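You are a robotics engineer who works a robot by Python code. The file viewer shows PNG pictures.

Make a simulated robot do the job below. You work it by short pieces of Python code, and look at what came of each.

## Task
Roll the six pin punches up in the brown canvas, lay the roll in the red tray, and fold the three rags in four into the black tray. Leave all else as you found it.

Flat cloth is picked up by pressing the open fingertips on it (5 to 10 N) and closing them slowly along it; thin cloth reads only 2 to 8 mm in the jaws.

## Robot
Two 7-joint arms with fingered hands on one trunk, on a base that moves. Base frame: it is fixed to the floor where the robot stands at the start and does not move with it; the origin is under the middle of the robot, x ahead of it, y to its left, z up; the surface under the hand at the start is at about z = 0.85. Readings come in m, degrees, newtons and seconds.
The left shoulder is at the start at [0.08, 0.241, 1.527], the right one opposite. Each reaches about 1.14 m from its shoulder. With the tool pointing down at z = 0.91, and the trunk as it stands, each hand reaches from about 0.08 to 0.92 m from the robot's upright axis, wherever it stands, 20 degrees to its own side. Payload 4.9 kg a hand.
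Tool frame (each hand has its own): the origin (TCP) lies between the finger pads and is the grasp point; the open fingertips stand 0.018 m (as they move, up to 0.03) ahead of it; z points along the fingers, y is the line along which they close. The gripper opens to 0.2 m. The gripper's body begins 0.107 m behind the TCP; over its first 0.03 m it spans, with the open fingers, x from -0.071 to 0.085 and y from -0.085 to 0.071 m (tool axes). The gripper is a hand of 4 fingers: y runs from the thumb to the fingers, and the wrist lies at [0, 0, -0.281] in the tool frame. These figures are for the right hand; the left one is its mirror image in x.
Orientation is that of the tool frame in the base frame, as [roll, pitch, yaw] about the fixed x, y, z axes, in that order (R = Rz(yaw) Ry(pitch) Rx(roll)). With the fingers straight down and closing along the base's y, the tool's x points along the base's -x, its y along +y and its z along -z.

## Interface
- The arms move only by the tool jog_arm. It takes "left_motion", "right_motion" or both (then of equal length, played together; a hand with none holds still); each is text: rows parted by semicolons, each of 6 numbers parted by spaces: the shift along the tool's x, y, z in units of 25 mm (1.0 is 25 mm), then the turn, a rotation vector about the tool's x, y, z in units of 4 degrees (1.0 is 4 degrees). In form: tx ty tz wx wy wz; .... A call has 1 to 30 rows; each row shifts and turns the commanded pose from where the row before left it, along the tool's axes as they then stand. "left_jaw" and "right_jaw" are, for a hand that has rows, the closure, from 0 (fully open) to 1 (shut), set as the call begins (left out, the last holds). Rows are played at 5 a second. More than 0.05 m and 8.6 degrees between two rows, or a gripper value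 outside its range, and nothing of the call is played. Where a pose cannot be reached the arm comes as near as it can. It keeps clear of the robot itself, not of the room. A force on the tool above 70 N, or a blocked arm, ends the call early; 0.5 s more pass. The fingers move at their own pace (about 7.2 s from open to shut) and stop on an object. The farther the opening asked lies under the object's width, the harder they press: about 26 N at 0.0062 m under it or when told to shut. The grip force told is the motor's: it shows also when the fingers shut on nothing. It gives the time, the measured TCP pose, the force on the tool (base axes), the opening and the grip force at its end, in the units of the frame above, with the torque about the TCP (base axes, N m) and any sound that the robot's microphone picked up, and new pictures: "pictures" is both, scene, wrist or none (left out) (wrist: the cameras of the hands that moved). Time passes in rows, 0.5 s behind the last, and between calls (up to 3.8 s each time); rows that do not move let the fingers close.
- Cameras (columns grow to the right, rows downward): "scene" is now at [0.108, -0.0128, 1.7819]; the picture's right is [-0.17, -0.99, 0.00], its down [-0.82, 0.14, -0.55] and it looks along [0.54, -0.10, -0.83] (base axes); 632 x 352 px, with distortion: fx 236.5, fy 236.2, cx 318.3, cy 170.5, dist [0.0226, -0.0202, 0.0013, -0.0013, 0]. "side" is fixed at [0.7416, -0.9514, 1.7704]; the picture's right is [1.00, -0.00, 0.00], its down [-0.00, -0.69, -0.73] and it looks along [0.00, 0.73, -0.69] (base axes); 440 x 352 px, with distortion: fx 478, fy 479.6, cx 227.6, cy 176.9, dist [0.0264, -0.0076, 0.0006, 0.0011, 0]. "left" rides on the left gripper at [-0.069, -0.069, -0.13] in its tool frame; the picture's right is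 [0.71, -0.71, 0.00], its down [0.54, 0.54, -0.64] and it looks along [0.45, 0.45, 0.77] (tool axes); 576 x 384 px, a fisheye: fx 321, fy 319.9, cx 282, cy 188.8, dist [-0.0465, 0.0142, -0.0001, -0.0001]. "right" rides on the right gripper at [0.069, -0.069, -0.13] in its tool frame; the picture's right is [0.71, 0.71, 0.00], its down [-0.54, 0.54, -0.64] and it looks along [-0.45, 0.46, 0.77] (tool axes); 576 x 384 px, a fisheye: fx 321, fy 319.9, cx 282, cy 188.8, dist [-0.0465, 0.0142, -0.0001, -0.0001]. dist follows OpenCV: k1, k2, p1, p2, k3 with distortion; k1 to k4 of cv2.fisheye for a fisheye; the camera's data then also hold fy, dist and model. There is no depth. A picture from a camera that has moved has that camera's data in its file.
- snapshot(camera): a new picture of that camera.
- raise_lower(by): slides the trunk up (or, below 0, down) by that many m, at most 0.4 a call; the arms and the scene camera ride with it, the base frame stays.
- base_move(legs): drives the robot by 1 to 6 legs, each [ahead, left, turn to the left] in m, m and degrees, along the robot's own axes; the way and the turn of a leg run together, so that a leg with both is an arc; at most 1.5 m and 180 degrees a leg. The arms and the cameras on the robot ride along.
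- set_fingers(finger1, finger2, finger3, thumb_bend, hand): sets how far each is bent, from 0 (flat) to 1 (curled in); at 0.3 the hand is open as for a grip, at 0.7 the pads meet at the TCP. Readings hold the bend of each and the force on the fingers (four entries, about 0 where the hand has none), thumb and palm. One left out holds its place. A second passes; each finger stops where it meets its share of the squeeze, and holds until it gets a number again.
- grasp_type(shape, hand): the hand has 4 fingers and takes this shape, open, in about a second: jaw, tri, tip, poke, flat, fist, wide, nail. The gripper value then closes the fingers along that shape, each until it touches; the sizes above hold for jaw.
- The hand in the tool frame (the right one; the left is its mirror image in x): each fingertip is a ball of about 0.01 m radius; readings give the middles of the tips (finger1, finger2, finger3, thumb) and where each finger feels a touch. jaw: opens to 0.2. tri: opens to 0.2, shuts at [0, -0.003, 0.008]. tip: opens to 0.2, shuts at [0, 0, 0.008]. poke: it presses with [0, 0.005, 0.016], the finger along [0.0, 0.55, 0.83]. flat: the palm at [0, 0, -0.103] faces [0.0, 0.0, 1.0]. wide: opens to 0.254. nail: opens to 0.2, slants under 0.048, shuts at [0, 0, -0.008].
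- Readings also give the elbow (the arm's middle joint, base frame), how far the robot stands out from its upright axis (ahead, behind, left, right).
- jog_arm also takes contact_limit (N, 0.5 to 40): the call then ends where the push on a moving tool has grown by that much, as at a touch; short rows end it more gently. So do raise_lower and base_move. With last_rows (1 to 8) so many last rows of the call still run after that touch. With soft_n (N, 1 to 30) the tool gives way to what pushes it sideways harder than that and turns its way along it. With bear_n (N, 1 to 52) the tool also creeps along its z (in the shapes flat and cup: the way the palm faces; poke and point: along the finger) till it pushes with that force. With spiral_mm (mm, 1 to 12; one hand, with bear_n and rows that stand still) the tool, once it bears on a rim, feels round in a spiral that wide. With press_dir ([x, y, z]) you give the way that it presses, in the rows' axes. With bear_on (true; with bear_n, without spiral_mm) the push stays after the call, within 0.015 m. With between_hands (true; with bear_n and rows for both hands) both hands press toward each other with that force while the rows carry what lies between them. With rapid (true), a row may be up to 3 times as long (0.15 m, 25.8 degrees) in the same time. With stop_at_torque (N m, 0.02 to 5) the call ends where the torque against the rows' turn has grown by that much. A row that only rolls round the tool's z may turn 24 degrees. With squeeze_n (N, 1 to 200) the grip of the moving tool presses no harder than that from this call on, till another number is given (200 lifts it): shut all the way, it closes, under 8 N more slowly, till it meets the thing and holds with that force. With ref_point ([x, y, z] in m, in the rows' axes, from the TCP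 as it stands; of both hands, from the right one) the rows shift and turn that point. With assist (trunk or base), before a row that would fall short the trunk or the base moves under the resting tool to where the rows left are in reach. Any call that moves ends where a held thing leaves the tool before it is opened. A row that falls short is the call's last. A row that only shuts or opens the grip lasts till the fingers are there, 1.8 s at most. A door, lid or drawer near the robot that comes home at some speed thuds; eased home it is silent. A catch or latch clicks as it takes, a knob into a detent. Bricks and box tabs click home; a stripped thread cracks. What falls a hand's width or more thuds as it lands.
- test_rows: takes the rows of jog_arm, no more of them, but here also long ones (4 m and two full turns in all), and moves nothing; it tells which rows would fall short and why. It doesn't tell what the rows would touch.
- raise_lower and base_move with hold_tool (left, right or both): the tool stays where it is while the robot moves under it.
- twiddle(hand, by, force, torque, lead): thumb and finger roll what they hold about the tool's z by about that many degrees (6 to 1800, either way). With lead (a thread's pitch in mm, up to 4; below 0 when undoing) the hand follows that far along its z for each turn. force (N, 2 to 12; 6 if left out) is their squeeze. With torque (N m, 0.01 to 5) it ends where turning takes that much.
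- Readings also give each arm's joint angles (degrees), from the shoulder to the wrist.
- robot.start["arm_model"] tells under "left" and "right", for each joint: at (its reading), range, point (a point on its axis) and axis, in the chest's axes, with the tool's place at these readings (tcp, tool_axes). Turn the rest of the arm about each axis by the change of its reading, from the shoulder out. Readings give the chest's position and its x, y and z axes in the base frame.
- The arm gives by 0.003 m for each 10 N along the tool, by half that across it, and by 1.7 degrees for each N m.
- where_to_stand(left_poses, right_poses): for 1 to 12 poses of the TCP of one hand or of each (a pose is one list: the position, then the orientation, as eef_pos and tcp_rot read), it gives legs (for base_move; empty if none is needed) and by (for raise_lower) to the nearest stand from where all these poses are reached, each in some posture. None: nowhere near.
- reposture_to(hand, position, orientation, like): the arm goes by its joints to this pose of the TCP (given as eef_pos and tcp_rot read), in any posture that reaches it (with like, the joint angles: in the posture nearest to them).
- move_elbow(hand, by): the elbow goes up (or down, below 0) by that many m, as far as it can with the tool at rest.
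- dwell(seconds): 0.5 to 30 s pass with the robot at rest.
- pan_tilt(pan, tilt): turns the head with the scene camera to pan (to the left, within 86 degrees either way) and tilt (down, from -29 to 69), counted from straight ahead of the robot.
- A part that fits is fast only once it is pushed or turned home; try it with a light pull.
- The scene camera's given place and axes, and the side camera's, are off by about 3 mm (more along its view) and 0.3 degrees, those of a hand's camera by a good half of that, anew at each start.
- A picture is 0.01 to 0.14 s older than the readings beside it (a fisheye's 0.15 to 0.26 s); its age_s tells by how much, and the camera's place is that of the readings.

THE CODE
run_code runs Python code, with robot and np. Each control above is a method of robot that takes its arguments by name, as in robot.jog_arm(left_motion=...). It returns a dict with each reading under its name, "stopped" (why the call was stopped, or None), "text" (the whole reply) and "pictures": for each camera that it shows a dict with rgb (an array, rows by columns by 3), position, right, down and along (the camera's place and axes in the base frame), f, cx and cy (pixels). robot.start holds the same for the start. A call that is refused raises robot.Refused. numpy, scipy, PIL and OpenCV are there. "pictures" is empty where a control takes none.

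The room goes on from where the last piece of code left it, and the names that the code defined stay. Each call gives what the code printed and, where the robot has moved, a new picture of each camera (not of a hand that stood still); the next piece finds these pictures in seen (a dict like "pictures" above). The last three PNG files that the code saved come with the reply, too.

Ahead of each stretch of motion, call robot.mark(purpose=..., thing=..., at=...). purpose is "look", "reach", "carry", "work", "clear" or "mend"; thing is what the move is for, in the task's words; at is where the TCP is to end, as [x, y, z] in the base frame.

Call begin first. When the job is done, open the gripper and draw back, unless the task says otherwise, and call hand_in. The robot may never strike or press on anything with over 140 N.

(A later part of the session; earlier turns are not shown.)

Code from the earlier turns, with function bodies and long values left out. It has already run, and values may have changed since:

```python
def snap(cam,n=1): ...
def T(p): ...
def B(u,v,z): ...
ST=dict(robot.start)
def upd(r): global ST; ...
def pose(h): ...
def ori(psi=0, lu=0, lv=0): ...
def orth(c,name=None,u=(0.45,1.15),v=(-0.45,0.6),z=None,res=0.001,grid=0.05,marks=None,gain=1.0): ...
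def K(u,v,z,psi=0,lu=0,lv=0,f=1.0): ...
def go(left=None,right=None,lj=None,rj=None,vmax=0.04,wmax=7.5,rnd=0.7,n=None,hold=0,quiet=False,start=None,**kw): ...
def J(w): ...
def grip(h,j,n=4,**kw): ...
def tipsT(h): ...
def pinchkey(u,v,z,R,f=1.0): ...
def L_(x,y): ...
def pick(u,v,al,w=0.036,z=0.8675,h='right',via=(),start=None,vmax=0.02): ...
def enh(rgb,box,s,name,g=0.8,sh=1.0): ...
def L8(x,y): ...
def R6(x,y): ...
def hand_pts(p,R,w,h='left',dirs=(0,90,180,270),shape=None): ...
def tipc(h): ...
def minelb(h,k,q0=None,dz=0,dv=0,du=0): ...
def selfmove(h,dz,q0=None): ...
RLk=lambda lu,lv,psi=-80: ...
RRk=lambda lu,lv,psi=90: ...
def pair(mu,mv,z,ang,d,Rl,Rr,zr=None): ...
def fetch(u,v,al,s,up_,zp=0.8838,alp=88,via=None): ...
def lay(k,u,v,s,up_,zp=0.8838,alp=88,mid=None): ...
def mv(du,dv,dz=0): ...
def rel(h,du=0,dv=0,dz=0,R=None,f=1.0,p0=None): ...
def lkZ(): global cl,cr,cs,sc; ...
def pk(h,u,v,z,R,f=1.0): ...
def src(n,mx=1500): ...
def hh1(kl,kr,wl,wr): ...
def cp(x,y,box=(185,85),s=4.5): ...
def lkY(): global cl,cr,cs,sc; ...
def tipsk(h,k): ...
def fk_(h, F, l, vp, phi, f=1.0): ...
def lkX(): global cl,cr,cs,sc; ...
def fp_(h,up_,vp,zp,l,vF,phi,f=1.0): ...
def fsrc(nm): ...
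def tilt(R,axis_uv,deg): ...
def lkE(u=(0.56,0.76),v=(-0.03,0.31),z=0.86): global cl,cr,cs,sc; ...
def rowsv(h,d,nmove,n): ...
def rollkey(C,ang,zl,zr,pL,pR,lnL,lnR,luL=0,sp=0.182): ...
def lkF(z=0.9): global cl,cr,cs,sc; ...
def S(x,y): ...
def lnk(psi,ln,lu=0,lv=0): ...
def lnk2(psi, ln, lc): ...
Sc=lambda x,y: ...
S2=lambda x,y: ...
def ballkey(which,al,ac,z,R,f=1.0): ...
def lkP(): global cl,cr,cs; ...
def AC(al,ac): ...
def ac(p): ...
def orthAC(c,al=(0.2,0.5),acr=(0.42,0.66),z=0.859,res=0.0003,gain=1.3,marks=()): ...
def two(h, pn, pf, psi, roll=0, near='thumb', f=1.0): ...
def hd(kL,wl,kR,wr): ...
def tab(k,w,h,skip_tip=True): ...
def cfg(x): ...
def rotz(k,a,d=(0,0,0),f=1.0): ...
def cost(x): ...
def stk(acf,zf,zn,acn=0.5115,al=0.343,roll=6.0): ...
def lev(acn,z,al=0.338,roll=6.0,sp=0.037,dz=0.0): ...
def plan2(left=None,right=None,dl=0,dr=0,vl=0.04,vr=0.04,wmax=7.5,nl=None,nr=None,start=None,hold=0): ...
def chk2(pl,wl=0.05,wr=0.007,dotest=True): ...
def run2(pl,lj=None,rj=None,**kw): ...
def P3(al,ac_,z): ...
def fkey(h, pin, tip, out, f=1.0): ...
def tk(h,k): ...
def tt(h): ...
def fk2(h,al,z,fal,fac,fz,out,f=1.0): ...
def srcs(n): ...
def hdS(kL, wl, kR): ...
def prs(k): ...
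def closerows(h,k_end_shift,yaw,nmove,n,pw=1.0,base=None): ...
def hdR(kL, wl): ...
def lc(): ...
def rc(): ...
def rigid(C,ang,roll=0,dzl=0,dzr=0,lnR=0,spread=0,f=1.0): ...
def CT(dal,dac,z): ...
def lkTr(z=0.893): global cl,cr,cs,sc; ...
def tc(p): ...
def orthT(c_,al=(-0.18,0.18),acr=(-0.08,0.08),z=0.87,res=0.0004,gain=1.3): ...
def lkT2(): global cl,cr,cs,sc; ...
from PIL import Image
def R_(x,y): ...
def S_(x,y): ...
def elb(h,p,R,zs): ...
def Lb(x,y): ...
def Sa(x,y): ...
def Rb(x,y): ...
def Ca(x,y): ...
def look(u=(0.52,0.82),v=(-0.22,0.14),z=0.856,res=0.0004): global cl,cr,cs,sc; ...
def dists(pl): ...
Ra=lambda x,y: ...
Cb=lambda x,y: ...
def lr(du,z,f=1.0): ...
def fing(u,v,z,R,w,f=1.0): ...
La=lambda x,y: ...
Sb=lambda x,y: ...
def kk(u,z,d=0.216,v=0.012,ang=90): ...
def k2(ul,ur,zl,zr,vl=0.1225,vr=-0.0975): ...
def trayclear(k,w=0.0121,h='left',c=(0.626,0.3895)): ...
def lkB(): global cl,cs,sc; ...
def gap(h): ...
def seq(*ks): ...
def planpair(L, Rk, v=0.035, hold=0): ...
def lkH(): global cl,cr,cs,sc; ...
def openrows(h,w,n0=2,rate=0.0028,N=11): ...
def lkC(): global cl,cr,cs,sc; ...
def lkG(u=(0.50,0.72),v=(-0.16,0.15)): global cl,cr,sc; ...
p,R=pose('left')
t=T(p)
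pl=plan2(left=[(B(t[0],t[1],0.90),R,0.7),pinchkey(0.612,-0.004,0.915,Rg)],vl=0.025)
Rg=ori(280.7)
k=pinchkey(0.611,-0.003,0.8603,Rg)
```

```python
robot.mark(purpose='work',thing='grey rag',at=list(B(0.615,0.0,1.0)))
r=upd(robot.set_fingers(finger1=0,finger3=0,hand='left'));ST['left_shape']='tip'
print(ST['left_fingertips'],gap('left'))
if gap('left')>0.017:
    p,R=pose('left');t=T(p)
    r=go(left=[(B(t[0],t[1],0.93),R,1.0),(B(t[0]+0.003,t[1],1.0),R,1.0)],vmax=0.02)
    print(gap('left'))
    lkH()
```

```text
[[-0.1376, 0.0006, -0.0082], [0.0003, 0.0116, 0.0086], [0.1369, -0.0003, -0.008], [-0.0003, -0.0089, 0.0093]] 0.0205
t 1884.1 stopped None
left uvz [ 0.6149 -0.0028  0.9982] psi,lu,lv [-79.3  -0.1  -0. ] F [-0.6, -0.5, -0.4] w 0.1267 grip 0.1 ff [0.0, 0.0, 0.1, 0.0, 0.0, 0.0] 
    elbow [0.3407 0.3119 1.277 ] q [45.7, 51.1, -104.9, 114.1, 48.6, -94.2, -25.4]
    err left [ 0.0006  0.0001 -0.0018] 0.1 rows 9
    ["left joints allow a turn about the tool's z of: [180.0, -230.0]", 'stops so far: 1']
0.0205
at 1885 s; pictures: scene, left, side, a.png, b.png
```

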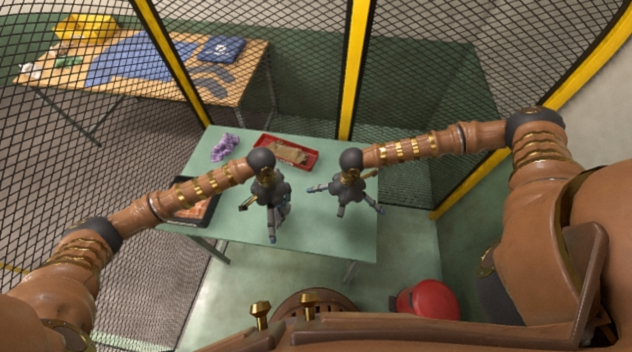

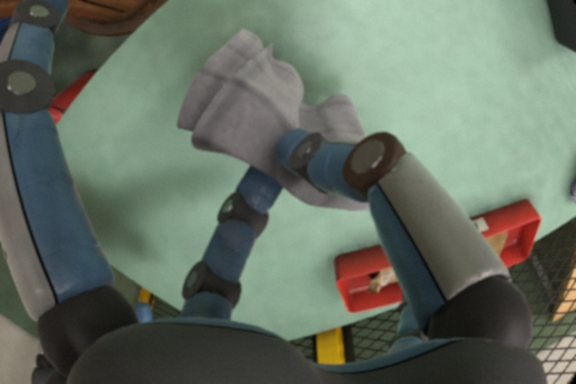

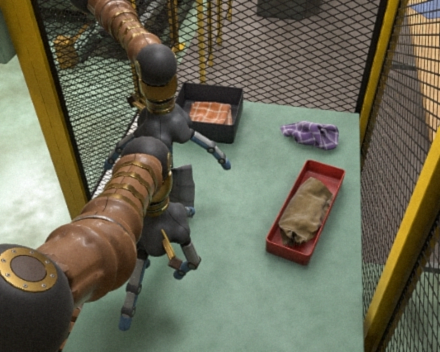

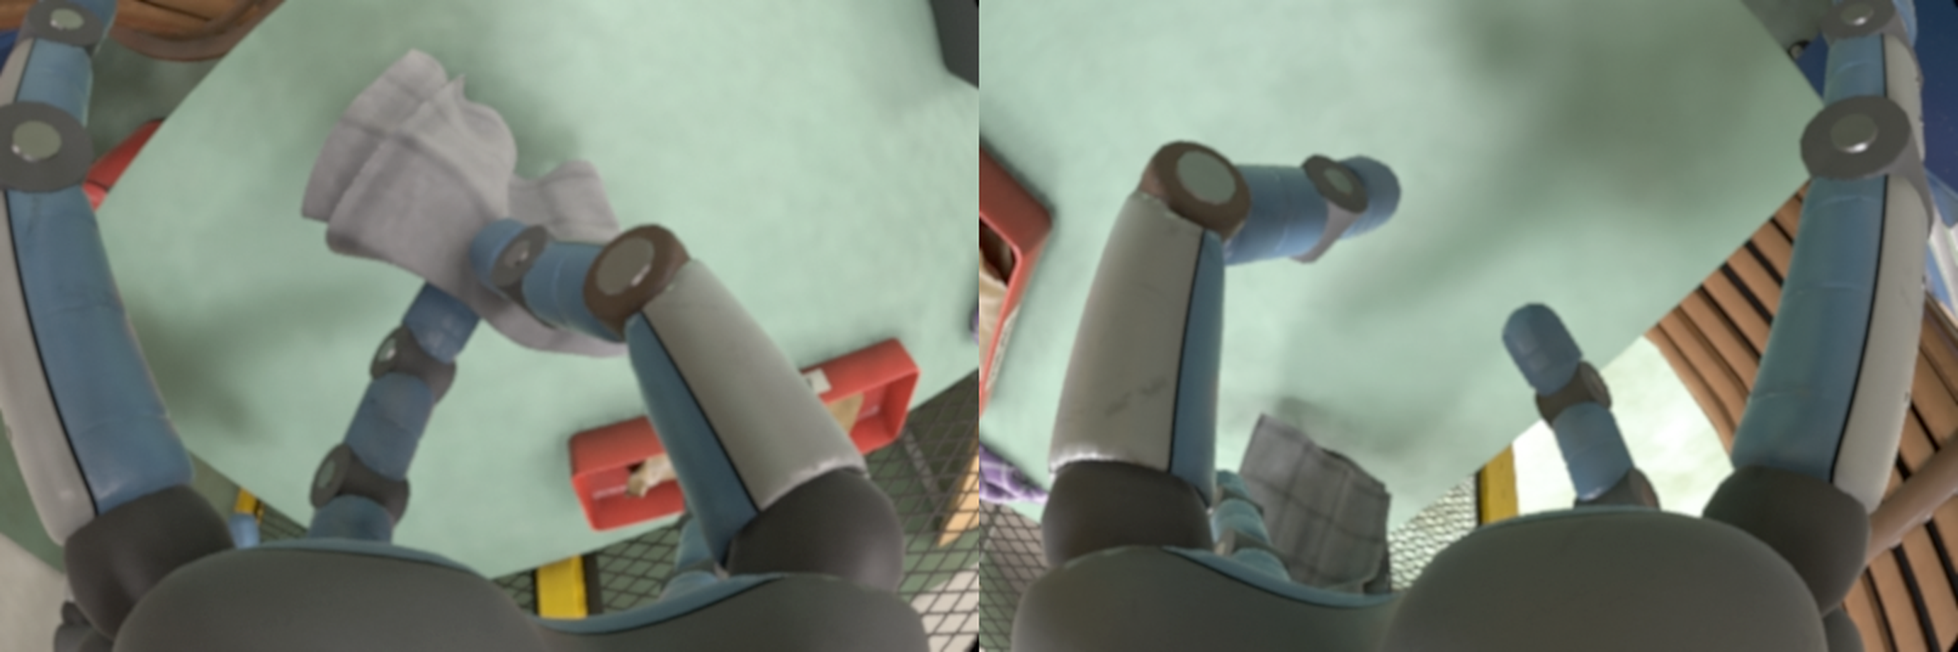

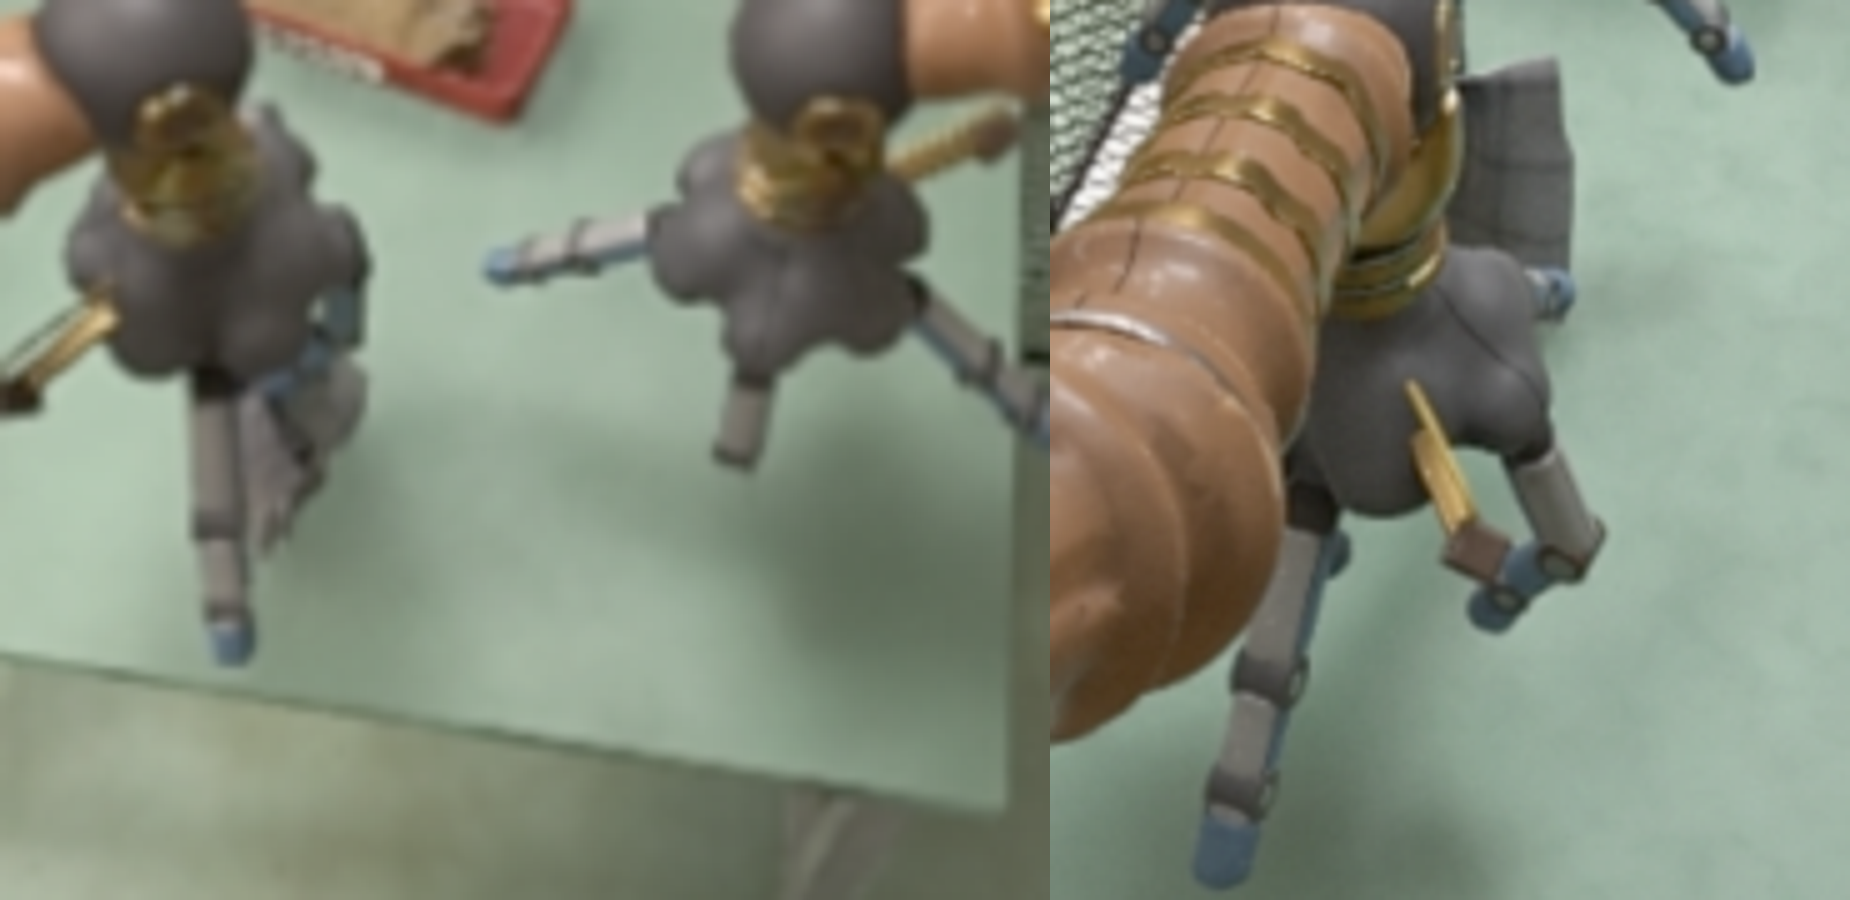

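```python
keys=[K(0.625,0.14,0.999,270),K(0.624,0.24,0.987,270),K(0.624,0.29,0.975,270),K(0.624,0.345,0.951,270,f=0.8),K(0.626,0.385,0.932,270,f=0.7),K(0.626,0.405,0.918,270,f=0.6),K(0.626,0.413,0.905,270,f=0.5)]
pl=plan2(left=keys,vl=0.025)
chk2(pl,0.0121,0.053)
for k in keys: print(trayclear(k))
lkB()
```

```text
hand-hand [86, 99, 116, 136, 157, 179, 201, 223, 245, 268, 291, 314, 334, 352, 370, 386, 402, 417, 430, 441, 448, 451]
left black,red,table,lf,bf [ 13.9 243.8  66.2  61.  429.7] [21  0 21 21 21]
   elbow v 0.316 0.409 q [  65.   61. -106.   78.   63.  -70.  -86.]
every row is in reach
[171.  171.6 168.5 133.8]
[93.2 95.1 75.7 54.7]
[68.3 70.6 36.2 35.3]
[49.6 52.6 29.5 59.9]
[37.9 37.9 46.2 53.1]
[26.9 26.9 51.4 28.8]
[17.8 17.8 51.3 14.2]
at 1885 s; pictures: scene, side, a.png, b.png, c.png
```

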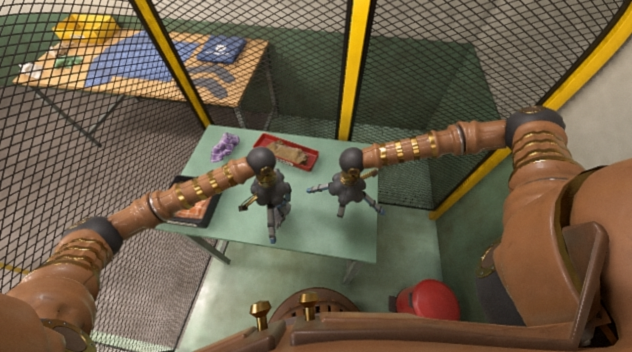

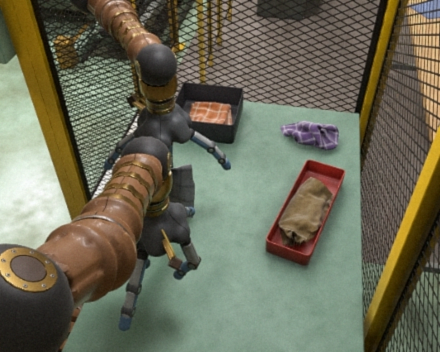

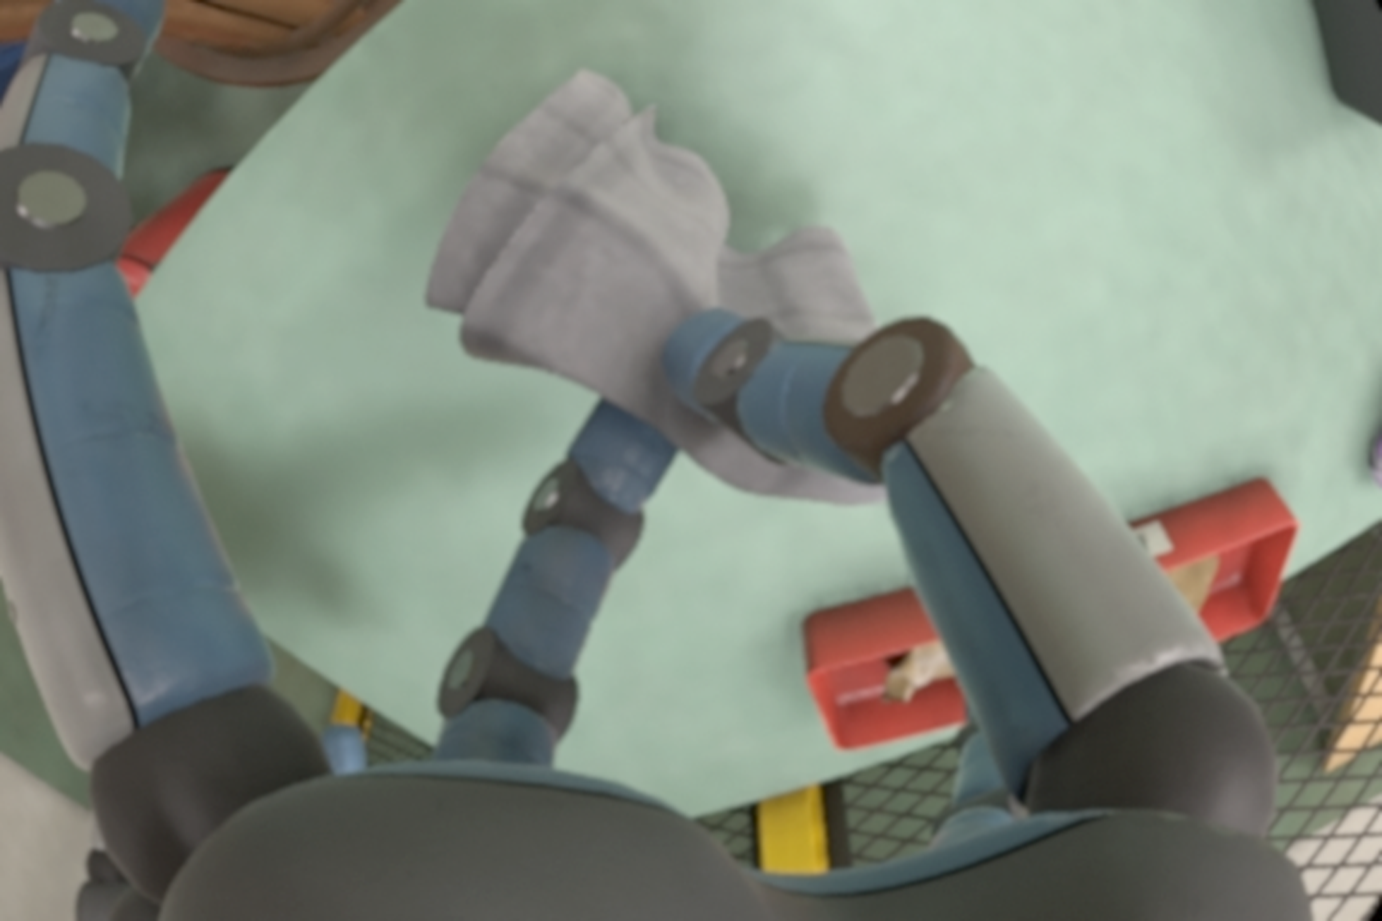

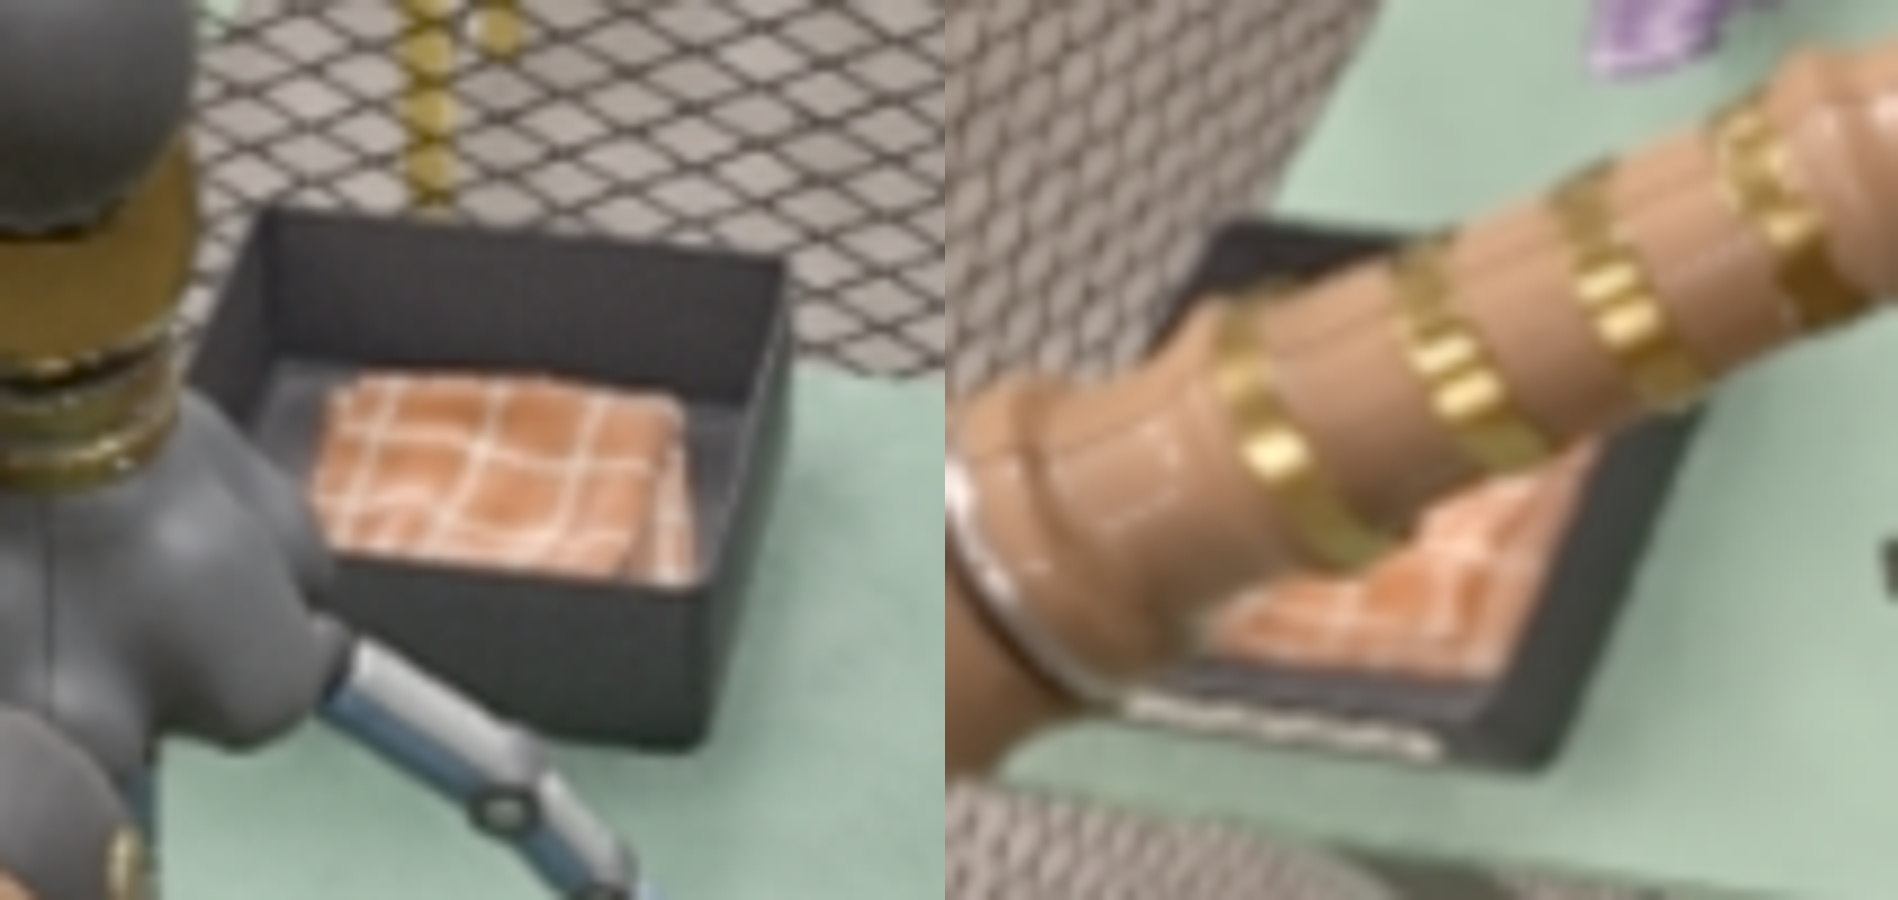

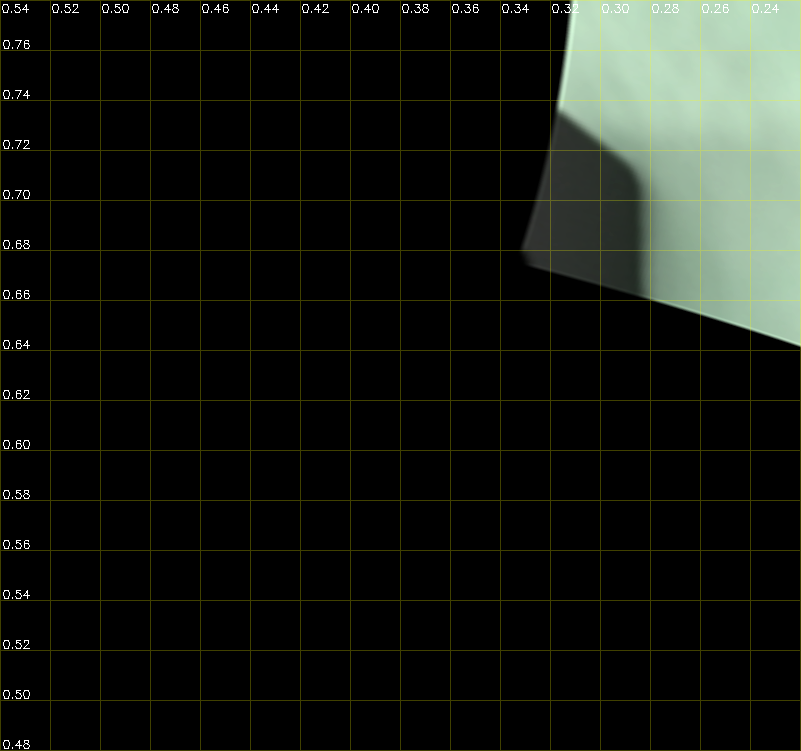

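```python
robot.mark(purpose='carry',thing='grey rag',at=list(keys[-1][0]))
r=run2(pl)
print(gap('left'),tipsT('left'))
lkB()
```

```text
t 1890.7 stopped None
left uvz [0.6258 0.4133 0.9038] psi,lu,lv [-90.    0.3   0.2] F [-1.0, -1.0, 0.6] w 0.1267 grip 0.0 ff [0.0, 0.1, 0.0, 0.0, 0.0, 0.0] 
    elbow [0.2386 0.4042 1.343 ] q [65.3, 61.6, -106.4, 79.0, 63.6, -70.5, -85.6]
    err left [-0.0002  0.0003 -0.0012] 0.36 rows 22
    ['stops so far: 1']
0.0205 [array([0.4864, 0.4129, 0.9145]), array([0.626 , 0.4016, 0.8952]), array([0.7643, 0.4132, 0.913 ]), array([0.6254, 0.4221, 0.8945])]
at 1891 s; pictures: scene, left, side, a.png, b.png, c.png
```

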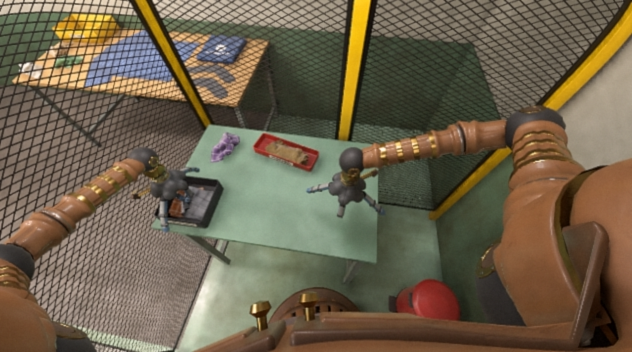

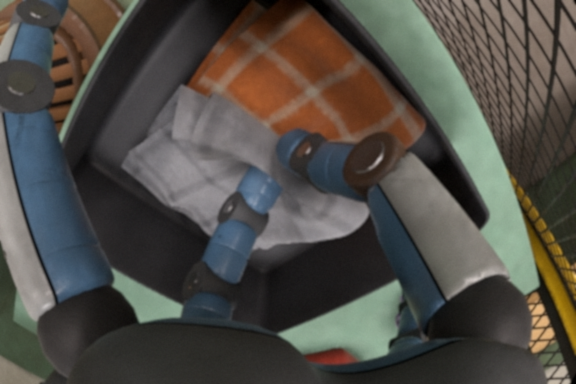

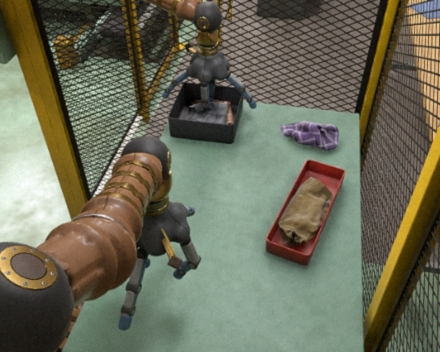

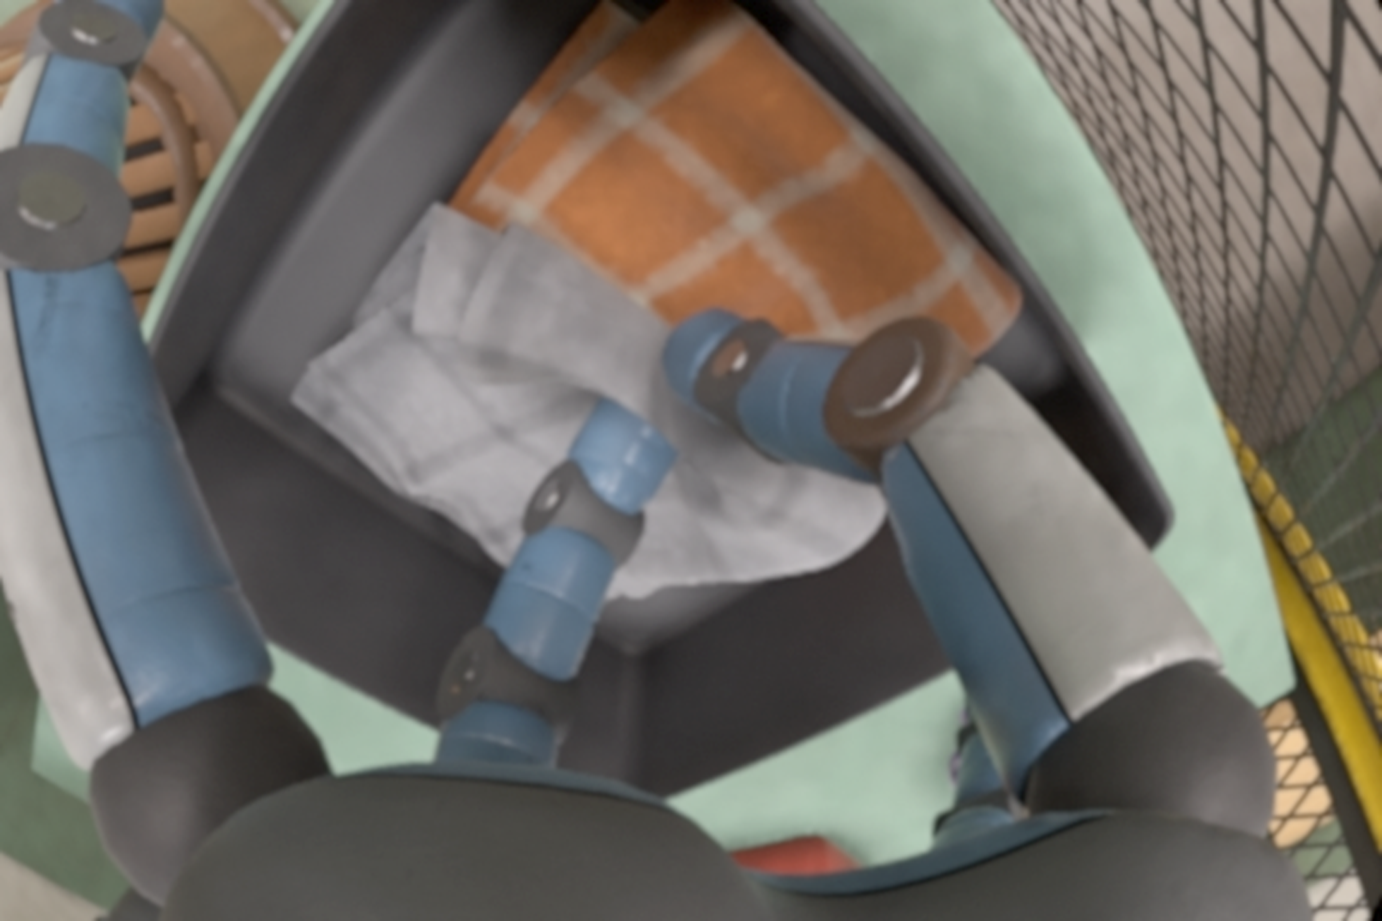

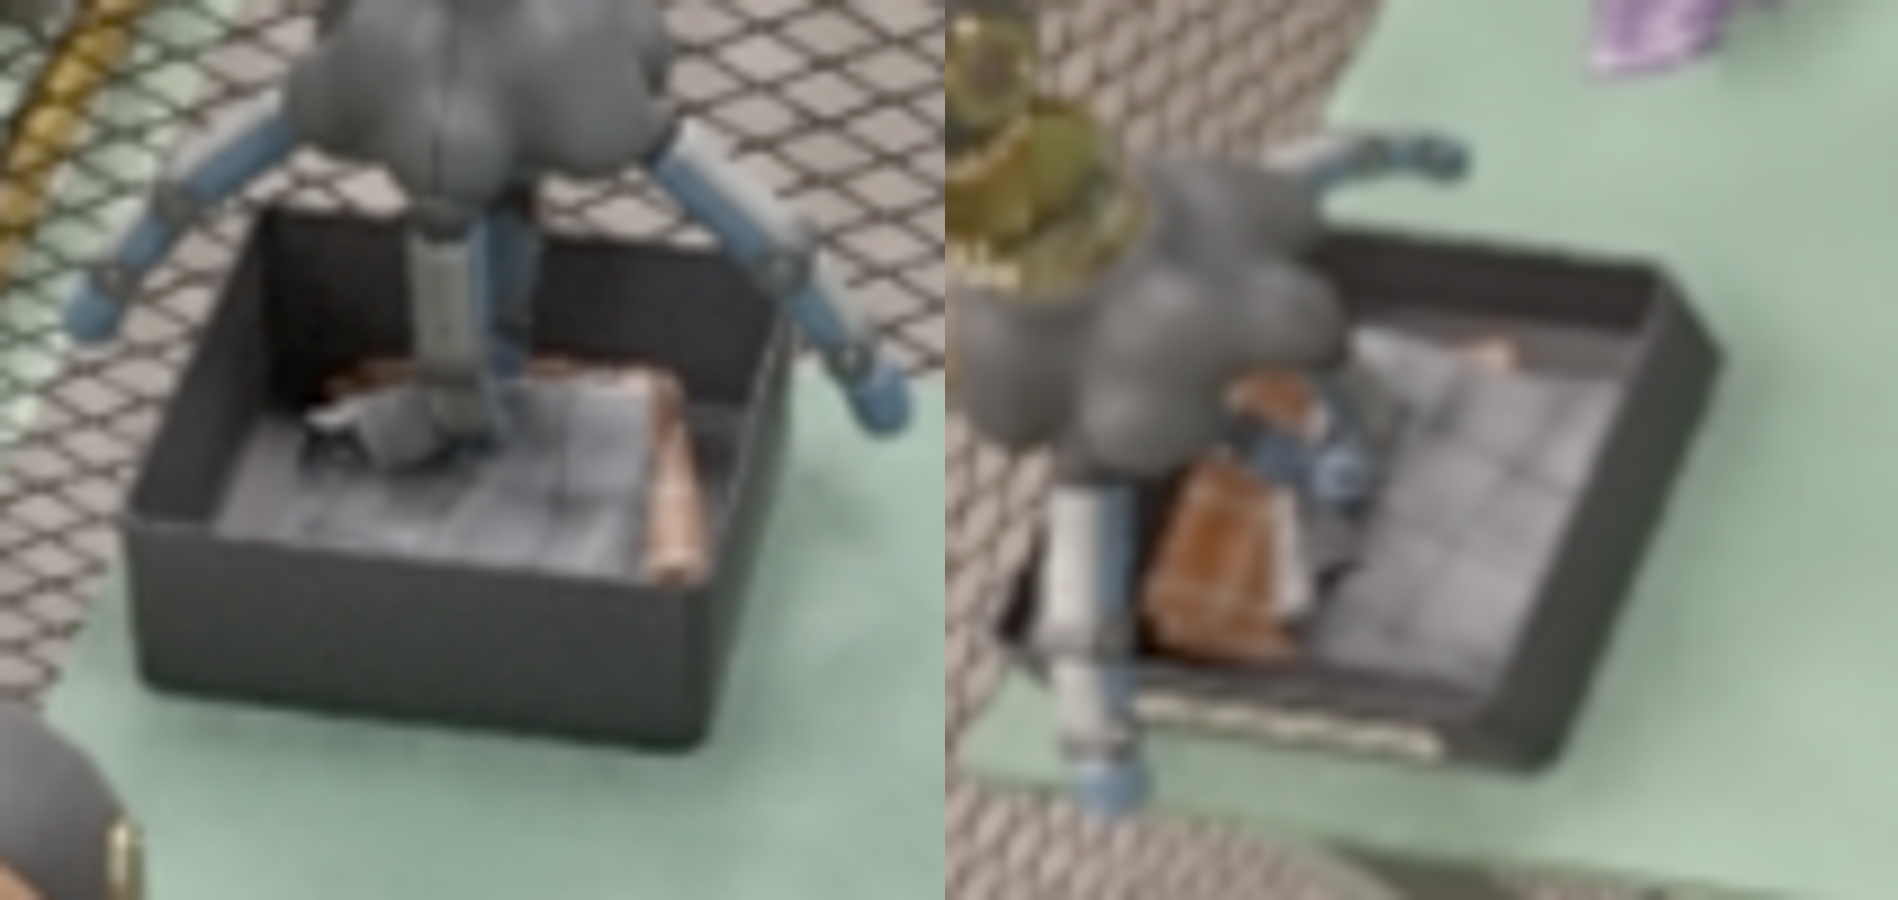

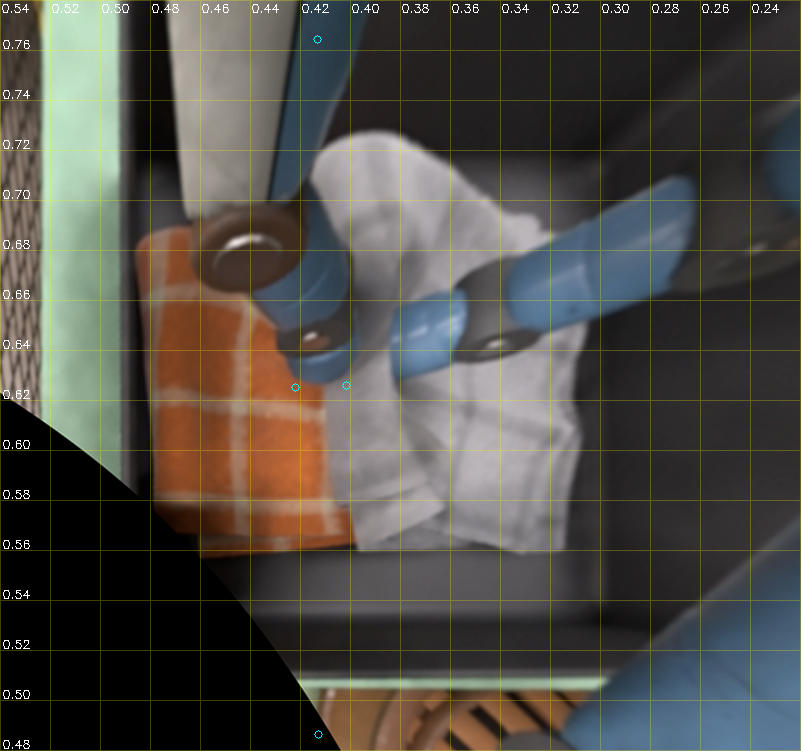

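```python
robot.mark(purpose='clear',thing='grey rag',at=list(B(0.626,0.42,0.95)))
print(ST.get('left_finger bends'),[k for k in ST if 'bend' in k])
r=upd(robot.set_fingers(finger2=0.63,thumb_bend=0.635,hand='left'));ST['left_shape']='tip'
print(ST['left_fingertips'],gap('left'),tipsT('left'),ST['left_wrist_force'])
lkB()
```

```text
None ['left_bend', 'right_bend']
[[-0.1394, 0.0004, -0.01], [0.0003, 0.0269, 0.0076], [0.1385, 0.0001, -0.0099], [0.0006, -0.0272, 0.008]] 0.0541 [array([0.4864, 0.4129, 0.9146]), array([0.6261, 0.3863, 0.8964]), array([0.7643, 0.4132, 0.9131]), array([0.6264, 0.4404, 0.8958])] [-0.8, -1.0, 0.8]
at 1892 s; pictures: scene, side, a.png, b.png, c.png
```

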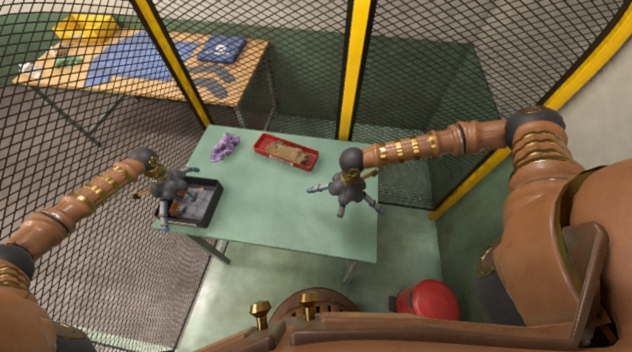

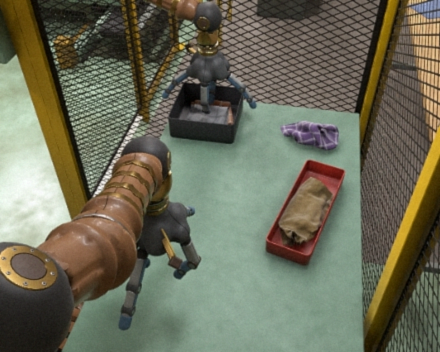

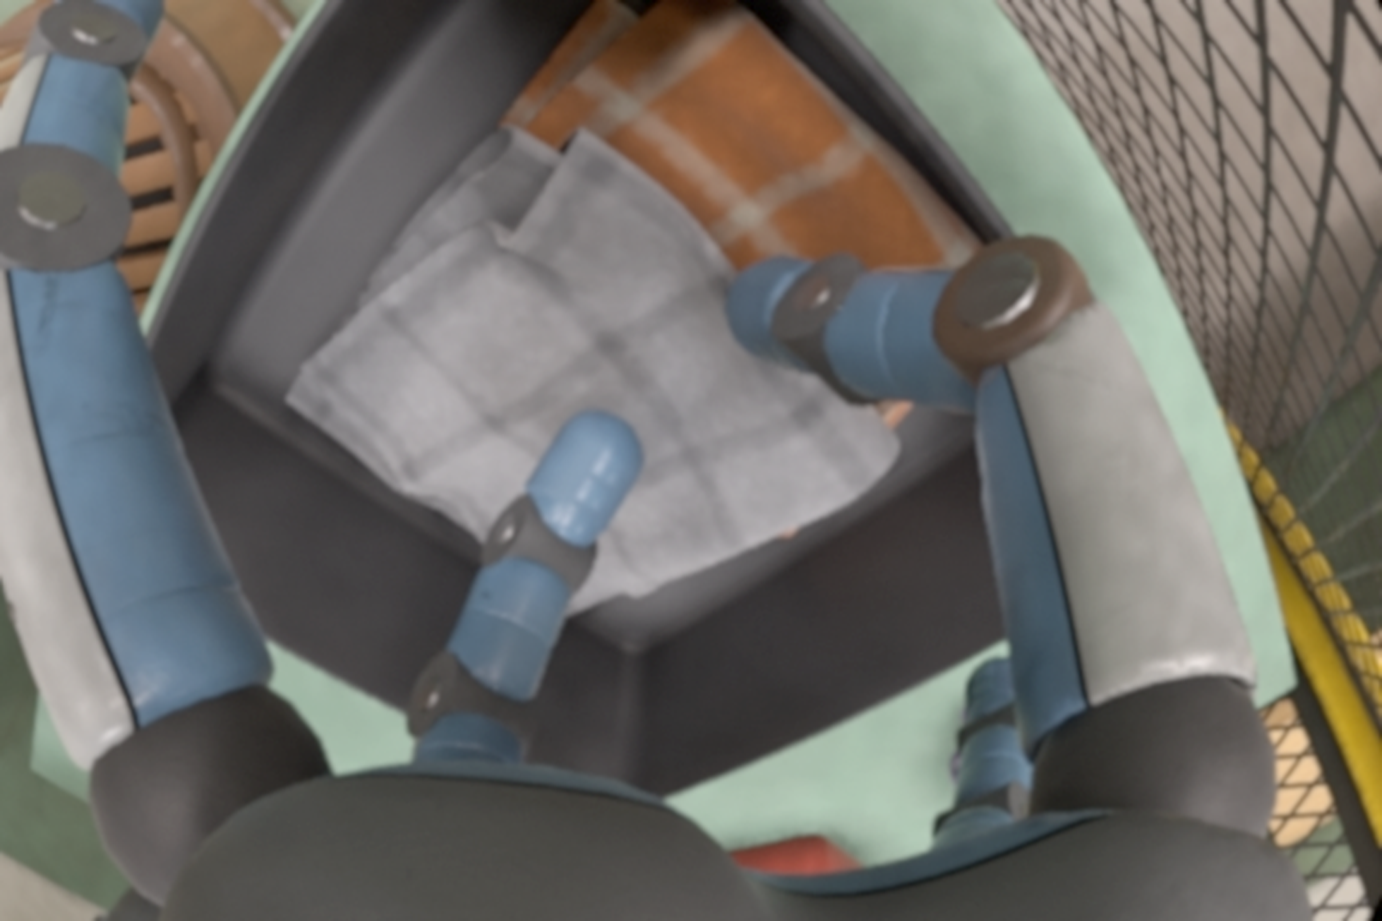

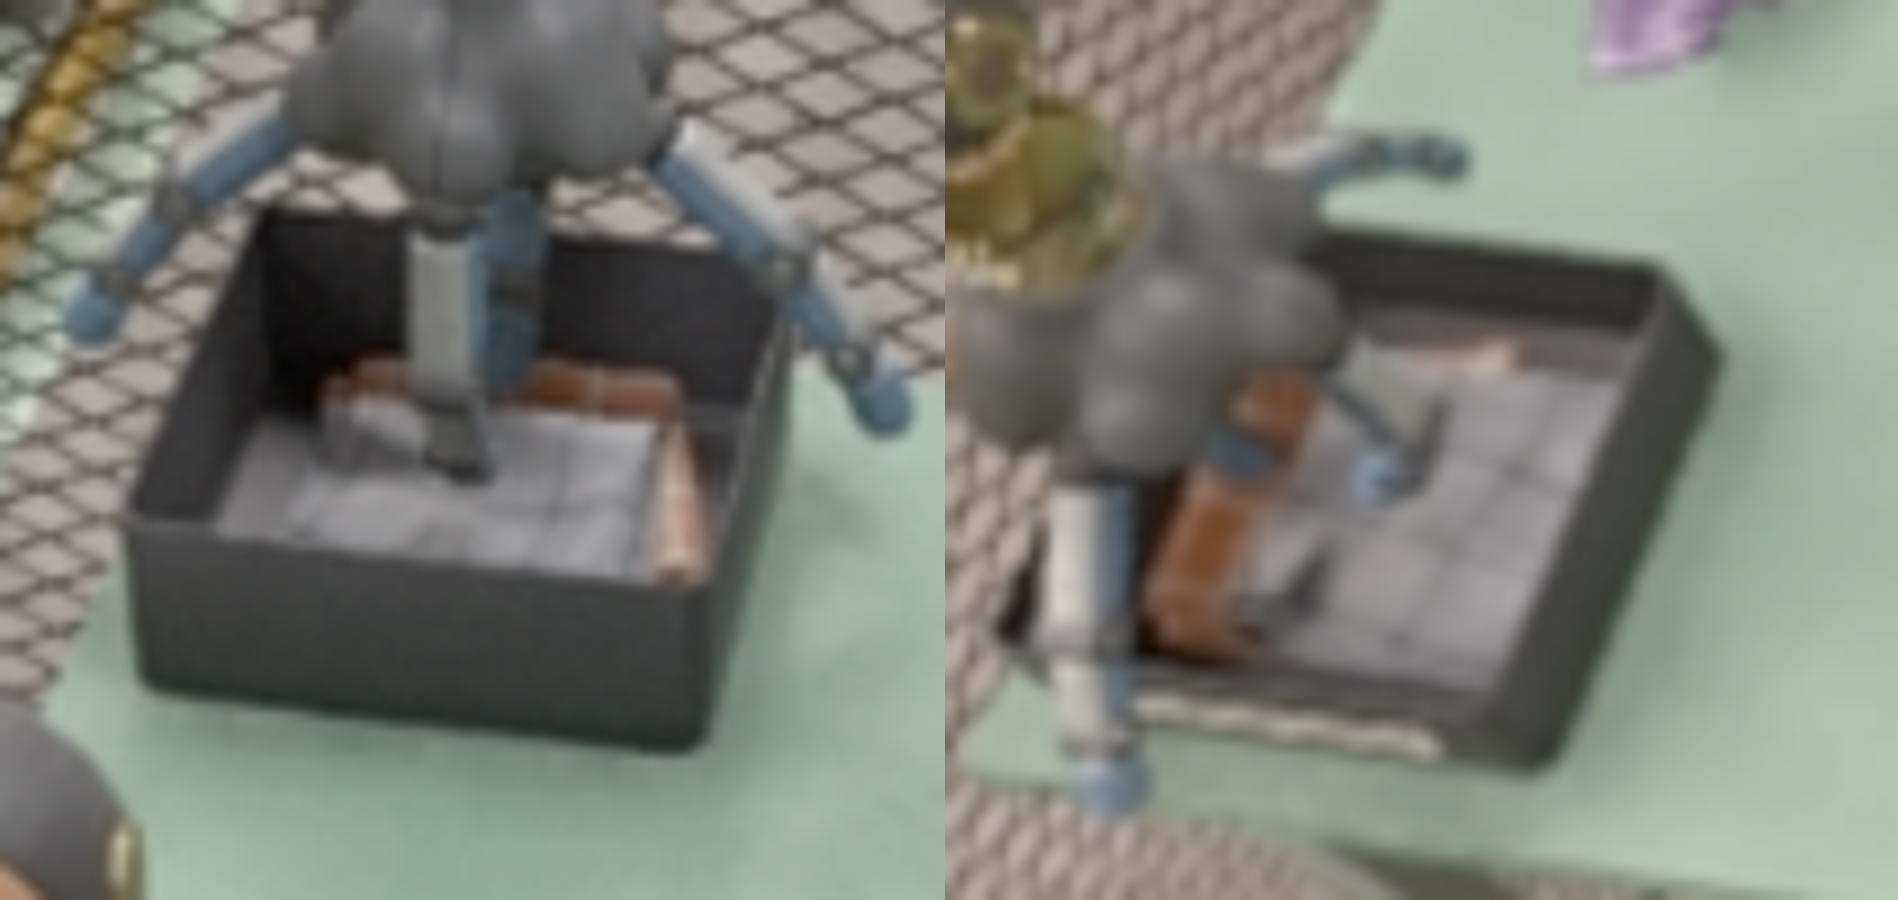

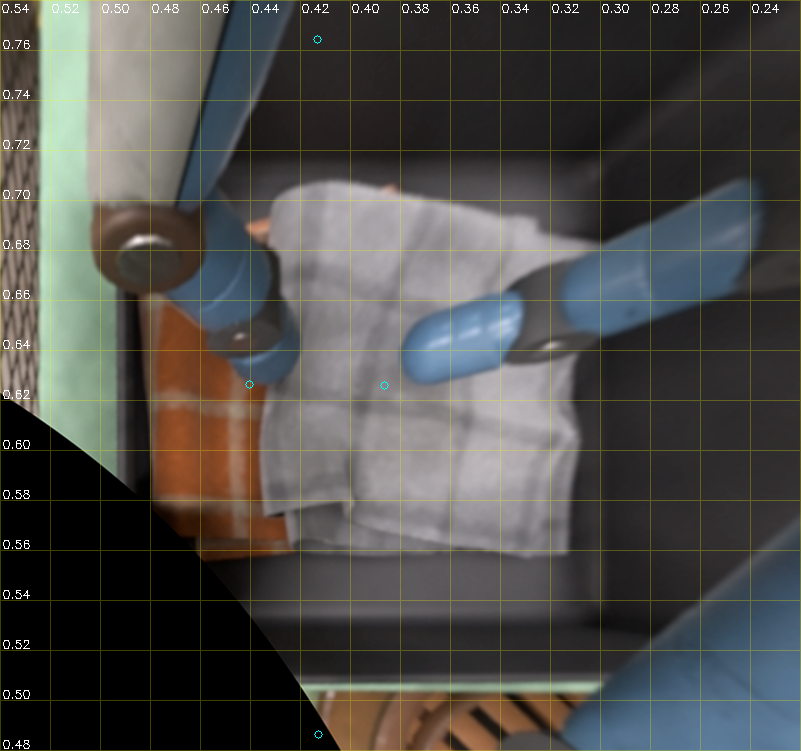

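```python
cs=snap('side',24);sc=snap('scene',30)
a=enh(cs['rgb'],(272,110,348,162),13,None,g=0.7,sh=1.0);b=enh(sc['rgb'],(198,125,252,170),15,None,g=0.7,sh=1.0)
H=max(a.shape[0],b.shape[0]);f=lambda x:np.pad(x,((0,H-x.shape[0]),(0,0),(0,0)))
Image.fromarray(np.hstack([f(a),f(b)])).save('a.png')
Image.fromarray(np.hstack([orth(c,None,u=(0.80,1.08),v=(0.24,0.50),z=0.865,res=0.0003,gain=1.3,grid=0.02) for c in (cs,sc)])).save('b.png')
print(ST['text'] if 'text' in ST else '')
```

```text
t: 1892.0
left_eef_pos: [0.6896, 0.2947, 0.9039]
left_tcp_rot: [179.8, 0.3, -10.3]
left_wrist_force: [-0.8, -1.0, 0.8]
left_mean force: [-0.91, -0.89, 0.55]
left_torque: [0.23, -0.15, 0.01]
left_gripper_width: 0.129
left_finger_force: 0.1
left_shape: fingers
left_bend: [0.0, 0.63, 0.1, 0.63]
left_finger forces: [0.1, 0.1, 0.0, 0.1, 0.0, 0.1]
left_fingertips: [[-0.1394, 0.0004, -0.01], [0.0003, 0.0269, 0.0076], [0.1385, 0.0001, -0.0099], [0.0006, -0.0272, 0.008]]
left_joint angles: [65.3, 61.6, -106.4, 79.0, 63.6, -70.5, -85.6]
left_elbow: [0.306, 0.355, 1.343]
right_eef_pos: [0.6132, -0.3744, 0.9742]
right_tcp_rot: [-179.7, -0.4, -110.5]
right_wrist_force: [0.3, -1.1, -0.3]
right_mean force: [0.35, -1.14, -0.3]
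right_torque: [0.2, 0.0, 0.21]
right_gripper_width: 0.0531
right_finger_force: 0.1
right_shape: tip
right_bend: [0.0, 0.59, 0.0, 0.6]
right_finger forces: [0.0, 0.1, 0.0, 0.1, 0.0, 0.0]
right_fingertips: [[0.1463, 0.0008, -0.0124], [-0.0001, 0.0369, 0.0076], [-0.1459, -0.0009, -0.0126], [-0.0001, -0.0365, 0.0083]]
right_joint angles: [50.9, 75.0, -125.6, 119.4, 57.1, -69.2, -72.0]
right_elbow: [0.556, -0.748, 1.427]
trunk travel left (down, up): [-0.584, 0.256]
robot x, y, heading: [0.1119, -0.2537, 7.6]
stands out: [0.8, 0.3, 0.66, 0.63]
chest position: [0.1158, -0.252, 1.5659]
chest axes: [[0.9907, 0.1359, -0.0041], [-0.136, 0.9907, -0.0007], [0.004, 0.0012, 1.0]]
head pan, tilt: [-9.9, 56.3]
stops so far: 1
at 1892 s; pictures: a.png, b.png
```

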